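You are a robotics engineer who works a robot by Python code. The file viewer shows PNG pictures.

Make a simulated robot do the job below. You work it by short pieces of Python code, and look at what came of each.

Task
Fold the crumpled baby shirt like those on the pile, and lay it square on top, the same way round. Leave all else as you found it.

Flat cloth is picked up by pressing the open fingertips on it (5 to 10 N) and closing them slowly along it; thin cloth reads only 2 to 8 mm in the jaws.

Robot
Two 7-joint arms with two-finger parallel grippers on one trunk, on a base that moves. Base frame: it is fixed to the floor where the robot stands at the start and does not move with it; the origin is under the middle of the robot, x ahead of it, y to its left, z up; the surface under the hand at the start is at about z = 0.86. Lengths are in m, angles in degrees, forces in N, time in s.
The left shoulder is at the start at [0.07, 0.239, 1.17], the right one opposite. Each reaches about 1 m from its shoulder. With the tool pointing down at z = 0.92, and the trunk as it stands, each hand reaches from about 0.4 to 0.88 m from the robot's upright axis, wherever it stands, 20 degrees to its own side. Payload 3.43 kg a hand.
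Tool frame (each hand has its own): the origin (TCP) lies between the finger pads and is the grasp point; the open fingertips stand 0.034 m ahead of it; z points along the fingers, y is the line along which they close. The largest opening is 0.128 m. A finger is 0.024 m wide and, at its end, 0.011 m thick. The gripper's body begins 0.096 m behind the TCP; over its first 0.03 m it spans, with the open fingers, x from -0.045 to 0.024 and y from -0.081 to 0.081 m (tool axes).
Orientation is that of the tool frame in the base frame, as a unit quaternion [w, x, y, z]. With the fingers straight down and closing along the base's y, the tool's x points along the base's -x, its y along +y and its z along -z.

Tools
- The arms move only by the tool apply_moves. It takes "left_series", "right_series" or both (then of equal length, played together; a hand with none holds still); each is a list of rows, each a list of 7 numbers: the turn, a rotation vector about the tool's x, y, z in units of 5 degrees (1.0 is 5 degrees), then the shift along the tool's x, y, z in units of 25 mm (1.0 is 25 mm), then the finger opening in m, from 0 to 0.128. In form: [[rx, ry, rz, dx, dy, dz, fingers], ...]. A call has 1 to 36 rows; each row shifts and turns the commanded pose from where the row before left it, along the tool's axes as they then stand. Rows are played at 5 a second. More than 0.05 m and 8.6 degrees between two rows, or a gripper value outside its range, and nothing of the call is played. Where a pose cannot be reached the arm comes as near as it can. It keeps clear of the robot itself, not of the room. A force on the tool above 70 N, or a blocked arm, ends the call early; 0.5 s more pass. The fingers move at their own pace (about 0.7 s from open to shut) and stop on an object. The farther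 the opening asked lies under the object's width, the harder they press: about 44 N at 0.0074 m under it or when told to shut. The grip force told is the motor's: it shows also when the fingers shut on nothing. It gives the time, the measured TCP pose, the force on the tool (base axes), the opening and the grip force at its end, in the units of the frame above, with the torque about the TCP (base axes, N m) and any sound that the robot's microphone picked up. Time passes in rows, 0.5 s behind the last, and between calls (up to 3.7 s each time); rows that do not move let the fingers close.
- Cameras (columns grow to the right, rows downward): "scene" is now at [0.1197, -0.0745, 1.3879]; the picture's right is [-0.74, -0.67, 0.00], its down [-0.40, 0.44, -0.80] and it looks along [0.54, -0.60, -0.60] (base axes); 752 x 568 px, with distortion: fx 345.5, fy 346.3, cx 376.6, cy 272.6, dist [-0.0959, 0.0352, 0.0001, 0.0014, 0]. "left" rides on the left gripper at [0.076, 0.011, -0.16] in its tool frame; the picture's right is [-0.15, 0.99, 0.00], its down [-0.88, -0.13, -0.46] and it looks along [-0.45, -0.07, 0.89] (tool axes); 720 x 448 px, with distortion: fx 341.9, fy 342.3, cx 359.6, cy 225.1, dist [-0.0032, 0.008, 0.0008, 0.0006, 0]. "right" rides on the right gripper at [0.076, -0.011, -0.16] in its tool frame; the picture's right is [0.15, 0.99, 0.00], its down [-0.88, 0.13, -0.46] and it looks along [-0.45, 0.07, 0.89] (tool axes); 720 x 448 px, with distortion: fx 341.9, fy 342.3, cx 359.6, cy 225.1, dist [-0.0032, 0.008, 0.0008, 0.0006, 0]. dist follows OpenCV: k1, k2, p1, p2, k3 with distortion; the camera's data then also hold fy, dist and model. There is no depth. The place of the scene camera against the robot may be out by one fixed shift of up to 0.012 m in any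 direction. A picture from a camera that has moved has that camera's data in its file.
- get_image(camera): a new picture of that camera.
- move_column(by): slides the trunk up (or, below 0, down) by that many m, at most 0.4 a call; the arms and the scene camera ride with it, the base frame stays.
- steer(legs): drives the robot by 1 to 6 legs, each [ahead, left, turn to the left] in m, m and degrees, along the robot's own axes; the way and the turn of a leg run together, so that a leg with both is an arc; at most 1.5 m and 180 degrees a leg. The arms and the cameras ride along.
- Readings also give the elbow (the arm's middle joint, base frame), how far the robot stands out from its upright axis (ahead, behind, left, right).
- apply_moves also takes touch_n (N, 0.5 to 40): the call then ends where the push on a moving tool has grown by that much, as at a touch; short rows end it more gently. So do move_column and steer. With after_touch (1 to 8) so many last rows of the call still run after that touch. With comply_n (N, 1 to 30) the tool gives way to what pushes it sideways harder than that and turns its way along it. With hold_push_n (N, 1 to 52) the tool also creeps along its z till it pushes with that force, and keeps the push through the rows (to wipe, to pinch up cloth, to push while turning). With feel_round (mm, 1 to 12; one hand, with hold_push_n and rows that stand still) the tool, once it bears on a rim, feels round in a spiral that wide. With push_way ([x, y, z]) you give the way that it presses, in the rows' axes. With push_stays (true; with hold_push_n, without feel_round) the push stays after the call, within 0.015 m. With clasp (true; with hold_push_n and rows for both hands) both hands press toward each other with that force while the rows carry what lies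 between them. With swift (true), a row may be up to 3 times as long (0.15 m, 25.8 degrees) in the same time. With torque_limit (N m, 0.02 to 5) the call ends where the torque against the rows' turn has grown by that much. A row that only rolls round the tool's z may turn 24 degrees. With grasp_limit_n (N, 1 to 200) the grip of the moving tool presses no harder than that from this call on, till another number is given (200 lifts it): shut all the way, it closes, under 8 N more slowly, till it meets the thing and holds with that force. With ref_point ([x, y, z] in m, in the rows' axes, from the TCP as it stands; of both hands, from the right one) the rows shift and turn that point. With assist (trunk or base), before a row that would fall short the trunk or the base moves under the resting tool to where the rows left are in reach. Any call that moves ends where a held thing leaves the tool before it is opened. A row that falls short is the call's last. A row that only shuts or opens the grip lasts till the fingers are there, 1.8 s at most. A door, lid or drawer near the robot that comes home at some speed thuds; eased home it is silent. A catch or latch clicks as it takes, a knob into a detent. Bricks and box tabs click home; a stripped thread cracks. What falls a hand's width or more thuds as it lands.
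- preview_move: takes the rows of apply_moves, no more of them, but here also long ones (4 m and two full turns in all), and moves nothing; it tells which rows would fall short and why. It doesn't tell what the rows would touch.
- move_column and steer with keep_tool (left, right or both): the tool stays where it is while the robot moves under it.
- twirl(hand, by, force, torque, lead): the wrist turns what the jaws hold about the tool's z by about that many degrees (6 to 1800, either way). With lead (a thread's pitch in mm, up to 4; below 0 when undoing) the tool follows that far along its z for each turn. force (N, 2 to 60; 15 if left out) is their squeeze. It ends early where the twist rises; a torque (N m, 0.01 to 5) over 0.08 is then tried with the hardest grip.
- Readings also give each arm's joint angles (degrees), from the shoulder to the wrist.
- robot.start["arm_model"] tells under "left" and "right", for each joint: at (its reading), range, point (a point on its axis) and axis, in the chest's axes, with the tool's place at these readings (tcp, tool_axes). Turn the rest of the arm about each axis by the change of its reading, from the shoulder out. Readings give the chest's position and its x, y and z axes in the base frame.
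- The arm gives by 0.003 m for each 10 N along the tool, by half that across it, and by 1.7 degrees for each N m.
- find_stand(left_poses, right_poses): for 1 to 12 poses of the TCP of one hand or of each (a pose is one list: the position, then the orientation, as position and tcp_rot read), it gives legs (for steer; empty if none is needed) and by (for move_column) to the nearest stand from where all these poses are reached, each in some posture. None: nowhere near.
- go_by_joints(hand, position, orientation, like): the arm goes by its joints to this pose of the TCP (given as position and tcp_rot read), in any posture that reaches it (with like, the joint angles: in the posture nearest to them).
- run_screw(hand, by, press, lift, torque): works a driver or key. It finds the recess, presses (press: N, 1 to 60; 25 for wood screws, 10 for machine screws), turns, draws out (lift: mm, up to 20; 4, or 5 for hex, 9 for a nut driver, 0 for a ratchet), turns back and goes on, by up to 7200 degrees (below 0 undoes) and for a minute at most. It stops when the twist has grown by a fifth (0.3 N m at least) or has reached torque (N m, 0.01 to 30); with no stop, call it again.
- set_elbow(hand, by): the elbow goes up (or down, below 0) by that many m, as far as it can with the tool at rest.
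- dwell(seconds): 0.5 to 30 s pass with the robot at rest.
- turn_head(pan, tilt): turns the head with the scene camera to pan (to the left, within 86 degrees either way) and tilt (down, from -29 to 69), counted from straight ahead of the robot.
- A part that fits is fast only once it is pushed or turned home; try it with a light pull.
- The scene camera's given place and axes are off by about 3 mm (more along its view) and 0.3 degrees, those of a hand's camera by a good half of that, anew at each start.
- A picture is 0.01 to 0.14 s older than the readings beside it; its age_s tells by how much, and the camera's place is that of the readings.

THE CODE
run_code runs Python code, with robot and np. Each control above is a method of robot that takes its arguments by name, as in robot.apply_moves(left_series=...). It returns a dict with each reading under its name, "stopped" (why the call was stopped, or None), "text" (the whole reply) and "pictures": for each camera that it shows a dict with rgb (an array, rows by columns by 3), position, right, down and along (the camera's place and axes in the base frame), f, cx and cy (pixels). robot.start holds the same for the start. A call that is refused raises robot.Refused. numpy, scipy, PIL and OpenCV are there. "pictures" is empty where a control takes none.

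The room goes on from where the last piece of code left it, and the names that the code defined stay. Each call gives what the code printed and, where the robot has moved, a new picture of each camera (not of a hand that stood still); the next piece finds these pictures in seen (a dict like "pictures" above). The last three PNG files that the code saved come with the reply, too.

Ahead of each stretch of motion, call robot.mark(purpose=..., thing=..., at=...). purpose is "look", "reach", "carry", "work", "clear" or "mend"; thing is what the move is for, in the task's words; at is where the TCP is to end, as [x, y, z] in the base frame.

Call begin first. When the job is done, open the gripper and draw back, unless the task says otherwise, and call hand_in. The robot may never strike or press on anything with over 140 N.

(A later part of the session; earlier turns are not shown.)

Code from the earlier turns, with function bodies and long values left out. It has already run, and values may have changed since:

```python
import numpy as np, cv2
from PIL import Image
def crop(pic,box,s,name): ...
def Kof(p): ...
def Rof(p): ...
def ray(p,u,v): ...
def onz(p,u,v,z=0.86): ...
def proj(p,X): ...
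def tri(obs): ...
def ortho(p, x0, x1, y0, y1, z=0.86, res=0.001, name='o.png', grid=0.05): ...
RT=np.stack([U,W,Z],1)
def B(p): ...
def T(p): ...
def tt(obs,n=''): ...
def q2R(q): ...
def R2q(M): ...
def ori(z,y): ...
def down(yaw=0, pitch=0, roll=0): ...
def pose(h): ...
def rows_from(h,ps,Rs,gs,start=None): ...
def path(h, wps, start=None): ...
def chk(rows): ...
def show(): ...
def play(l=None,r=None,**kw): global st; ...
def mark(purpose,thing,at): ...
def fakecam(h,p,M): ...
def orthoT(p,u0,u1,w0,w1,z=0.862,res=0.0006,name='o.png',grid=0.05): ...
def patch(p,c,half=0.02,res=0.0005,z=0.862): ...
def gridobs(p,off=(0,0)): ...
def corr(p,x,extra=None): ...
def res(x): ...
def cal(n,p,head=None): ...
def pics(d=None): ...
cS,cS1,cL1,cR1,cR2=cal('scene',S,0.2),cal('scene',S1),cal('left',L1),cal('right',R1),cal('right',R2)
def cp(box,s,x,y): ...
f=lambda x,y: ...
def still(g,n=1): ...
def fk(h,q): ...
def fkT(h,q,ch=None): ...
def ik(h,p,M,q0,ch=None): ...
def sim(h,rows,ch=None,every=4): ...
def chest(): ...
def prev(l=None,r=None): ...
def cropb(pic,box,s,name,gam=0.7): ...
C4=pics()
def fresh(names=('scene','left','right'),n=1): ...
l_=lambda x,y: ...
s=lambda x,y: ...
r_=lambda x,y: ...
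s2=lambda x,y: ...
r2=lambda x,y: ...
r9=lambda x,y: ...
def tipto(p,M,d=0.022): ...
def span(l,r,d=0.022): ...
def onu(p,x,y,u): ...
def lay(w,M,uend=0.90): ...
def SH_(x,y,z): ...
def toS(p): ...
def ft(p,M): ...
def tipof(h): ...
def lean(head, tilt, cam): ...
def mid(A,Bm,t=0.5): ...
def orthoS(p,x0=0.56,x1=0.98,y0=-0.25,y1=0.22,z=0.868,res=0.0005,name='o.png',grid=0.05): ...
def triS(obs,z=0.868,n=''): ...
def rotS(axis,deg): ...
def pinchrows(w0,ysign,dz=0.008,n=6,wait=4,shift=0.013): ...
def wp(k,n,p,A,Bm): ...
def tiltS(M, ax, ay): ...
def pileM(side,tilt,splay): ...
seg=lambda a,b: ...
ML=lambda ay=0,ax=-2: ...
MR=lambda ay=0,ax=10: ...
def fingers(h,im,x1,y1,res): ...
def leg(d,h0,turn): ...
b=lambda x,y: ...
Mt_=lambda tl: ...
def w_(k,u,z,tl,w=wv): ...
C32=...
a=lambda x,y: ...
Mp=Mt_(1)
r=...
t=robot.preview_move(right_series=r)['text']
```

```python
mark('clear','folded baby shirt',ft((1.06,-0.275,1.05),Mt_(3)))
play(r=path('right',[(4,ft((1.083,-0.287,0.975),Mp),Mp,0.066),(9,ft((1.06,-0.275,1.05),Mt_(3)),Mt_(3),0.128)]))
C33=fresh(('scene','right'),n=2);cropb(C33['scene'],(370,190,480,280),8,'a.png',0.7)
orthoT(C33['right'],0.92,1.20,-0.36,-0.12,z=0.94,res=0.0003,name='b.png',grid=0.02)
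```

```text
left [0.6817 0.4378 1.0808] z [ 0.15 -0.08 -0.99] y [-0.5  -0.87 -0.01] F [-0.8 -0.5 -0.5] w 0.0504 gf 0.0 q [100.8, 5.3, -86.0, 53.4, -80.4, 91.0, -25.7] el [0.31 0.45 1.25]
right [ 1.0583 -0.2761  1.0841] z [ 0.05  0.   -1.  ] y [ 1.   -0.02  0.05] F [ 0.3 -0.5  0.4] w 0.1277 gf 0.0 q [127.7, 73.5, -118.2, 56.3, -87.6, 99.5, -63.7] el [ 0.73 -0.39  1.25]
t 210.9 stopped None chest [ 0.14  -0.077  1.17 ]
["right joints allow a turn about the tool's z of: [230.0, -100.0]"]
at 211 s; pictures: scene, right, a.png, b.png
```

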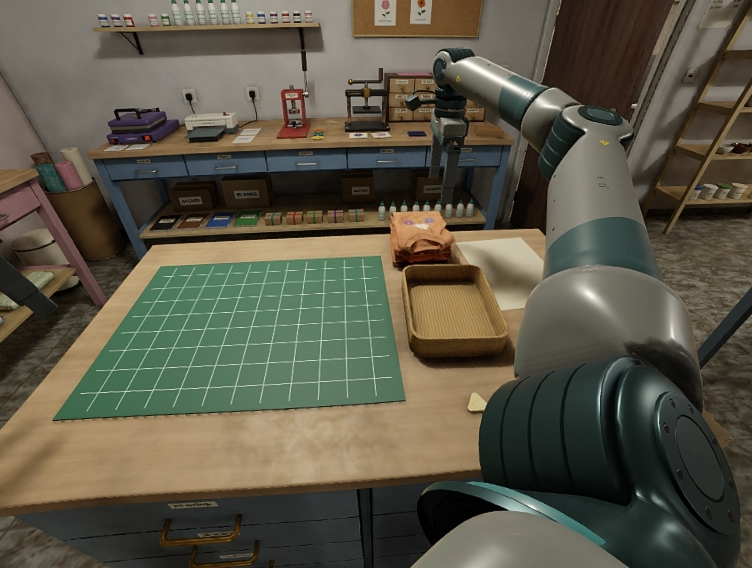

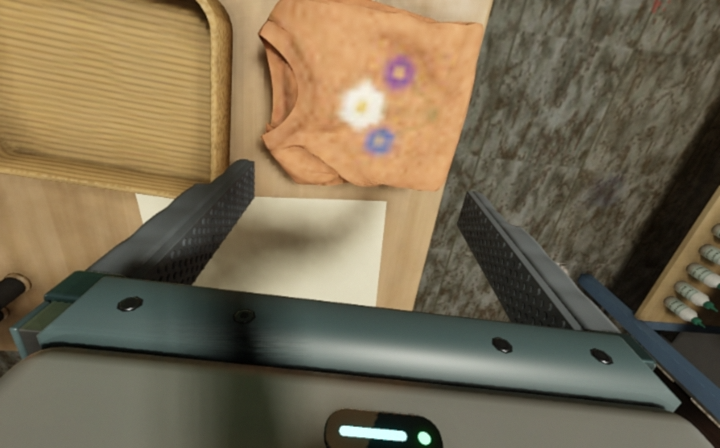

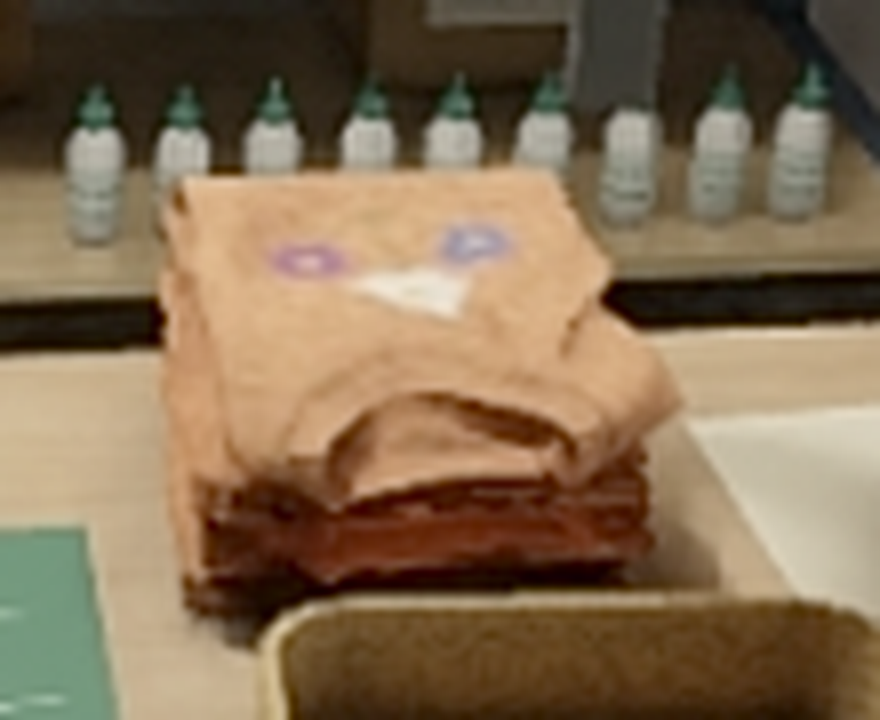

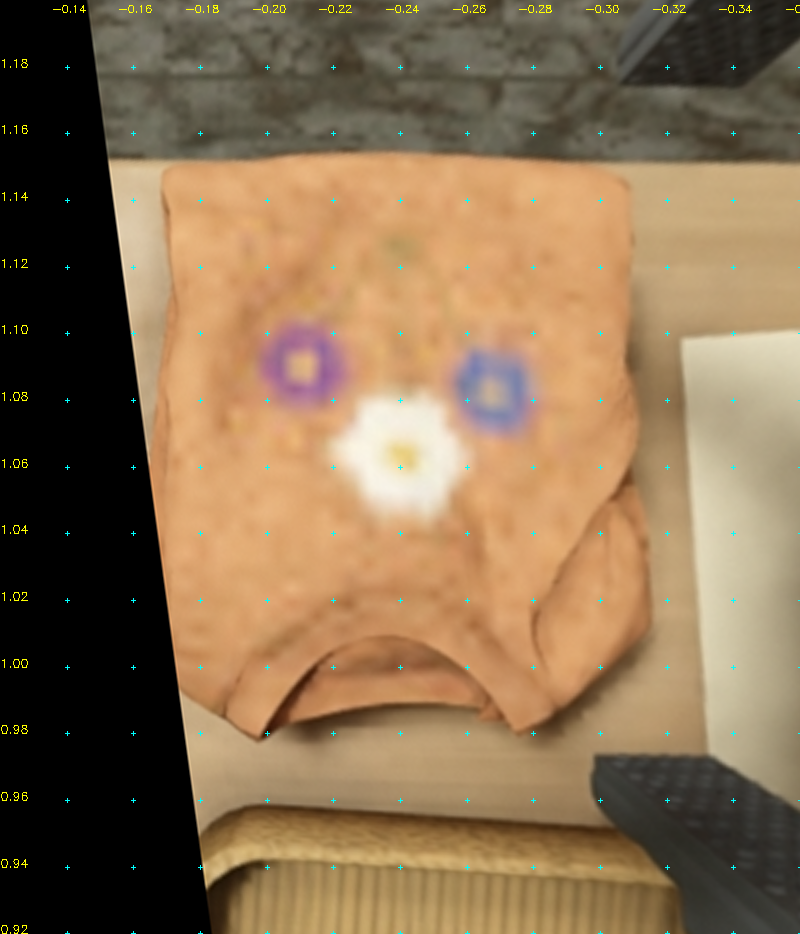

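```python
for n,p,q in [('blue',(476,244),(379,140)),('purple',(308,260),(398,72)),('white',(412,292),(361,105)),('neckL',(340,505),(260,35)),('neckR',(582,482),(262,138)),('farR',(552,172),(440,187)),('farL',(176,186),(482,25)),('shoulderR',(682,400),(297,183))]:
    tt([(C33['scene'],*a(*p)),(C33['right'],*q)],n)
r=path('right',[(11,(0.84,-0.22,1.12),down(-75,12),0.128)])
t=robot.preview_move(right_series=r)['text'];print(t,chk(r))
if 'every row' in t:
    mark('clear','folded baby shirt',(0.84,-0.22,1.12))
    play(r=r)
C34=fresh(('scene','right'),n=2)
i0=orthoT(cS1,0.55,1.2,-0.62,-0.08,z=0.885,res=0.0008,name=None);i1=orthoT(C34['right'],0.55,1.2,-0.62,-0.08,z=0.885,res=0.0008,name=None)
Image.fromarray(np.hstack([i0,i1])).save('a.png');cropb(C34['scene'],(370,190,480,280),8,'b.png',0.7)
```

```text
blue [ 1.0804 -0.2657  0.9538] [0.0018 0.0018]
purple [ 1.0883 -0.2115  0.9461] [0.0012 0.0012]
white [ 1.062  -0.2407  0.9469] [0.0021 0.0021]
neckL [ 0.9752 -0.2018  0.9224] [0.0037 0.0037]
neckR [ 0.9779 -0.2812  0.9248] [0.0005 0.0005]
farR [ 1.1454 -0.3061  0.9463] [0.0035 0.0035]
farL [ 1.1457 -0.1726  0.947 ] [0.0026 0.0026]
shoulderR [ 1.0117 -0.3201  0.9318] [0.0018 0.0018]
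right hand would fall short: row 11 (row 11: joint 3, 6 at its end (1 is at the shoulder); short by 0.007 m and 1.0 degrees; another posture of the arm reaches the last pose; with assist the robot looks for a place from which the rows are in reach) (np.float64(1.8), np.float64(0.026))
at 211 s; pictures: scene, a.png, b.png
```

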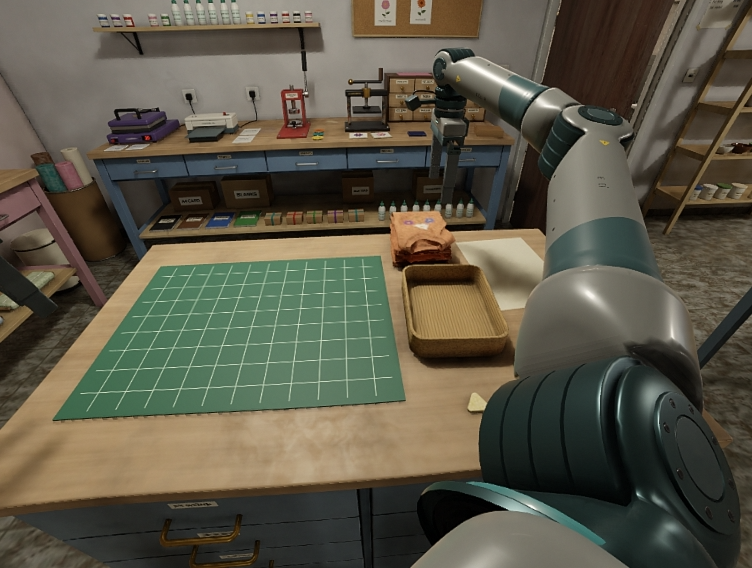

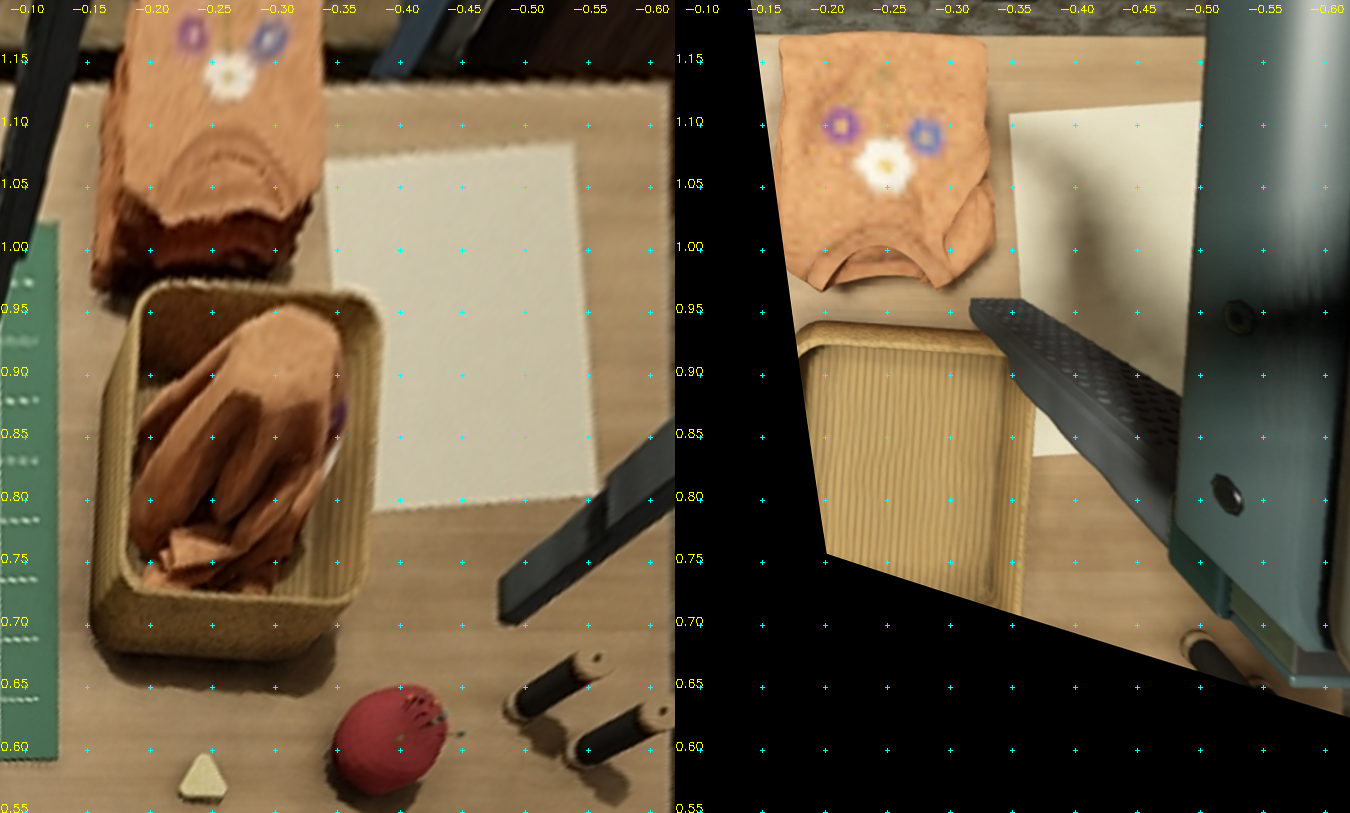

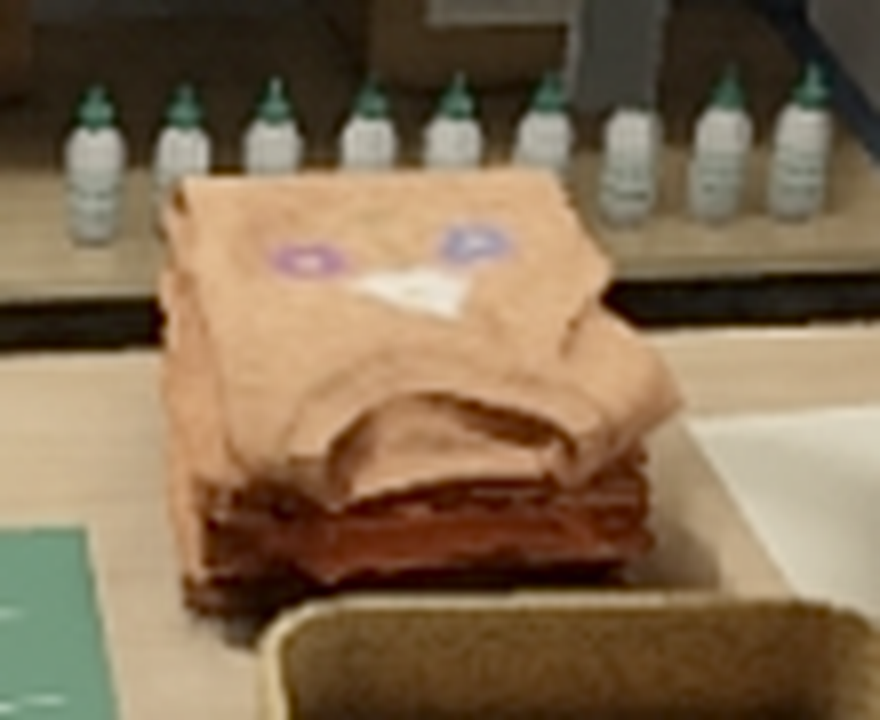

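```python
pts=[B(x) for x in [(0.975,-0.17,0.92),(1.145,-0.17,0.92),(1.06,-0.17,0.87),(1.06,-0.24,0.95)]]
for p,M in [((0.93,-0.03,1.06),down(-62,32)),((0.92,-0.05,1.08),down(-55,30))]:
    uv=proj(fakecam('right',np.array(p),M),pts).round(0).tolist();r=path('right',[(12,p,M,0.128)])
    t=robot.preview_move(right_series=r)['text'];print(uv,t,chk(r))
    if 'every row' in t: break
if 'every row' in t:
    mark('clear','folded baby shirt',p)
    play(r=r)
    C35=fresh(('scene','right'),n=2);cropb(C35['right'],(230,60,510,260),3.8,'a.png',0.65)
```

```text
[[331.0, 175.0], [442.0, 230.0], [393.0, 173.0], [356.0, 247.0]] every row is in reach (np.float64(3.5), np.float64(0.029))
left [0.6814 0.4381 1.0811] z [ 0.15 -0.08 -0.99] y [-0.5  -0.87 -0.01] F [ 0.3 -0.4 -0.7] w 0.0504 gf 0.1 q [100.8, 5.3, -86.0, 53.5, -80.4, 91.1, -25.5] el [0.31 0.45 1.25]
right [ 0.9286 -0.03    1.0596] z [ 0.25 -0.47 -0.85] y [ 0.88  0.47 -0.  ] F [-0.3 -0.   0.2] w 0.1277 gf 0.0 q [122.1, 51.2, -125.6, 90.7, -91.6, 104.7, -42.2] el [ 0.76 -0.24  1.31]
t 213.7 stopped None chest [ 0.14  -0.075  1.171]
["right joints allow a turn about the tool's z of: [210.0, -130.0]"]
at 214 s; pictures: scene, right, a.png
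```

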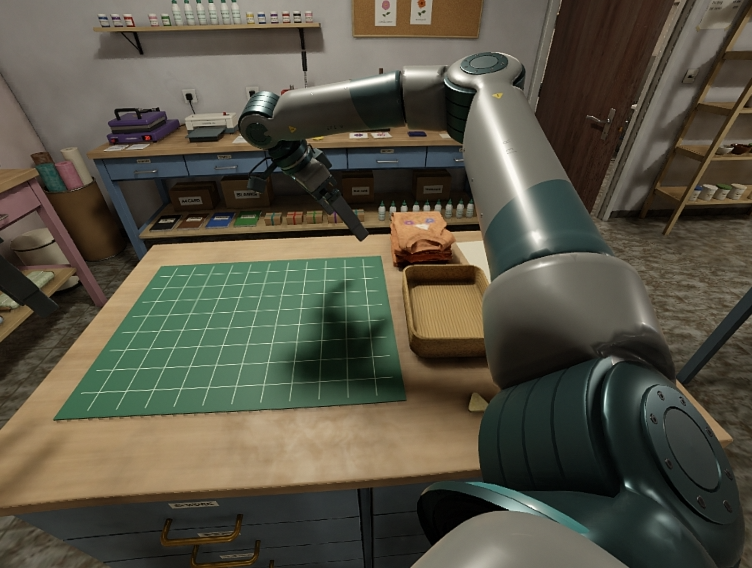

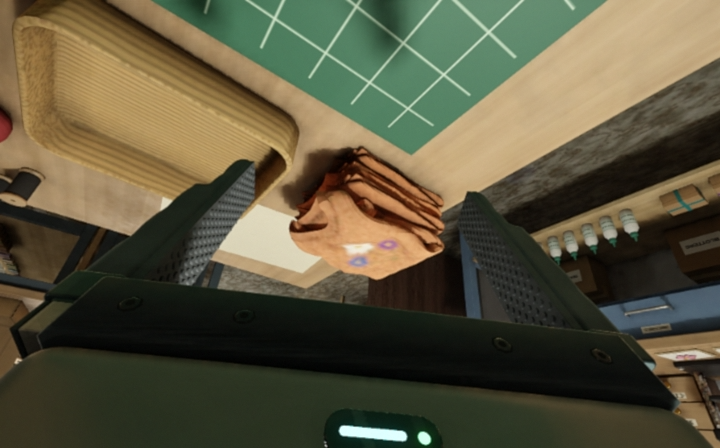

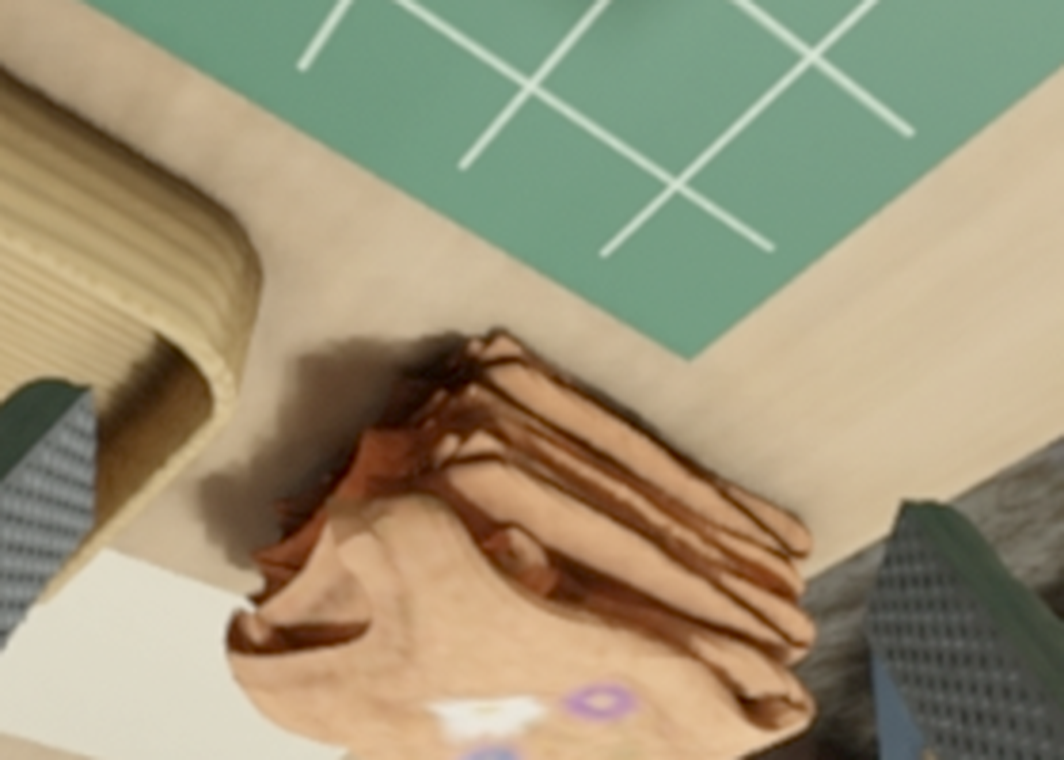

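```python
def sideview(p,w=-0.174,name='a.png',res=0.0002):
    us=np.arange(0.94,1.17,res);zs=np.arange(0.99,0.85,-res);ZZ,UU=np.meshgrid(zs,us,indexing='ij')
    uv=proj(p,np.stack([UU.ravel(),np.full(UU.size,w),ZZ.ravel()],1)@RT.T).astype(np.float32)
    im=cv2.remap((255*(p['rgb']/255.)**0.6).astype(np.uint8),uv[:,0].reshape(UU.shape),uv[:,1].reshape(UU.shape),cv2.INTER_CUBIC).copy()
    for u in np.arange(0.96,1.17,0.02): cv2.putText(im,'%.2f'%u,(int((u-0.94)/res)-15,12),0,0.4,(0,0,255),1);cv2.line(im,(int((u-0.94)/res),15),(int((u-0.94)/res),25),(0,0,255))
    for z in np.arange(0.86,0.99,0.02): cv2.putText(im,'%.2f'%z,(0,int((0.99-z)/res)),0,0.4,(0,0,255),1)
    Image.fromarray(im).save(name)
C36=fresh(('right',),n=5)
sideview(C36['right'],name='a.png');sideview(C4['left'],name='b.png')
```

```text
at 214 s; pictures: a.png, b.png
```

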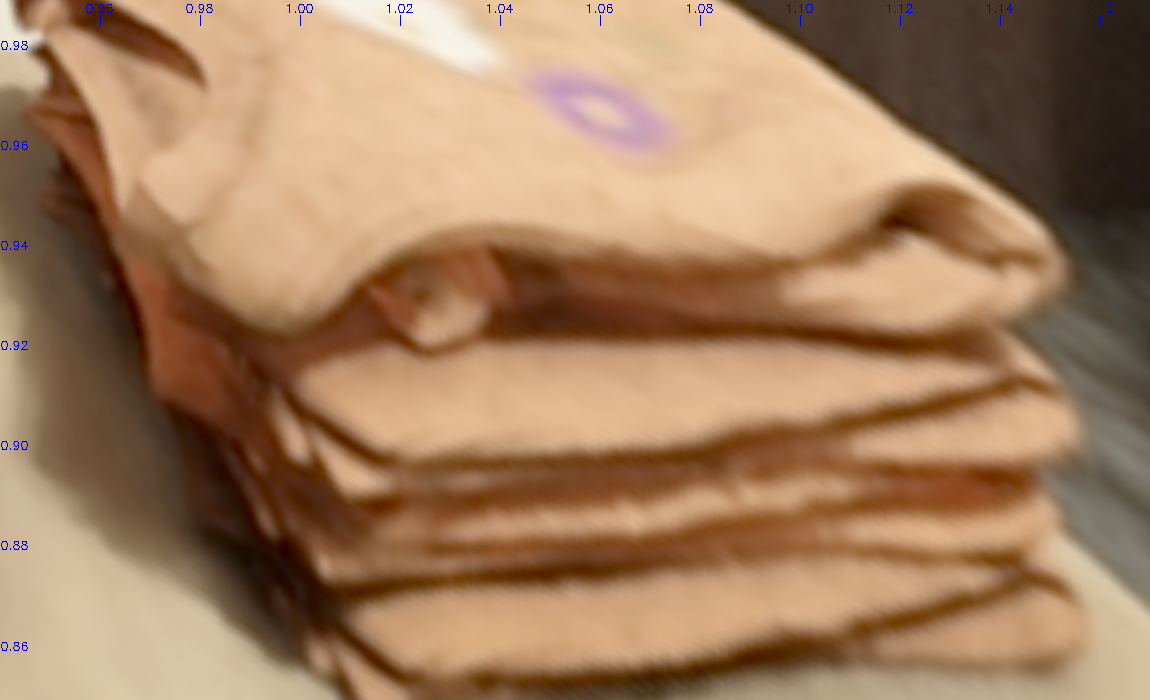

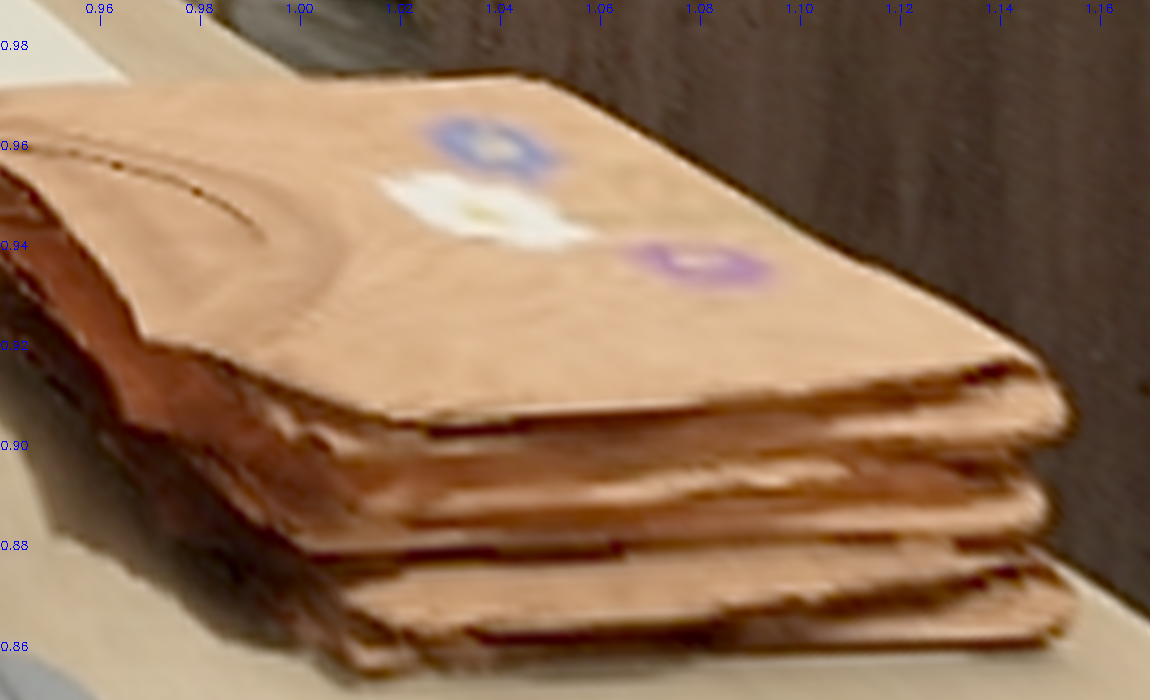

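Request:
hand_in()

```text
Handed in.
```

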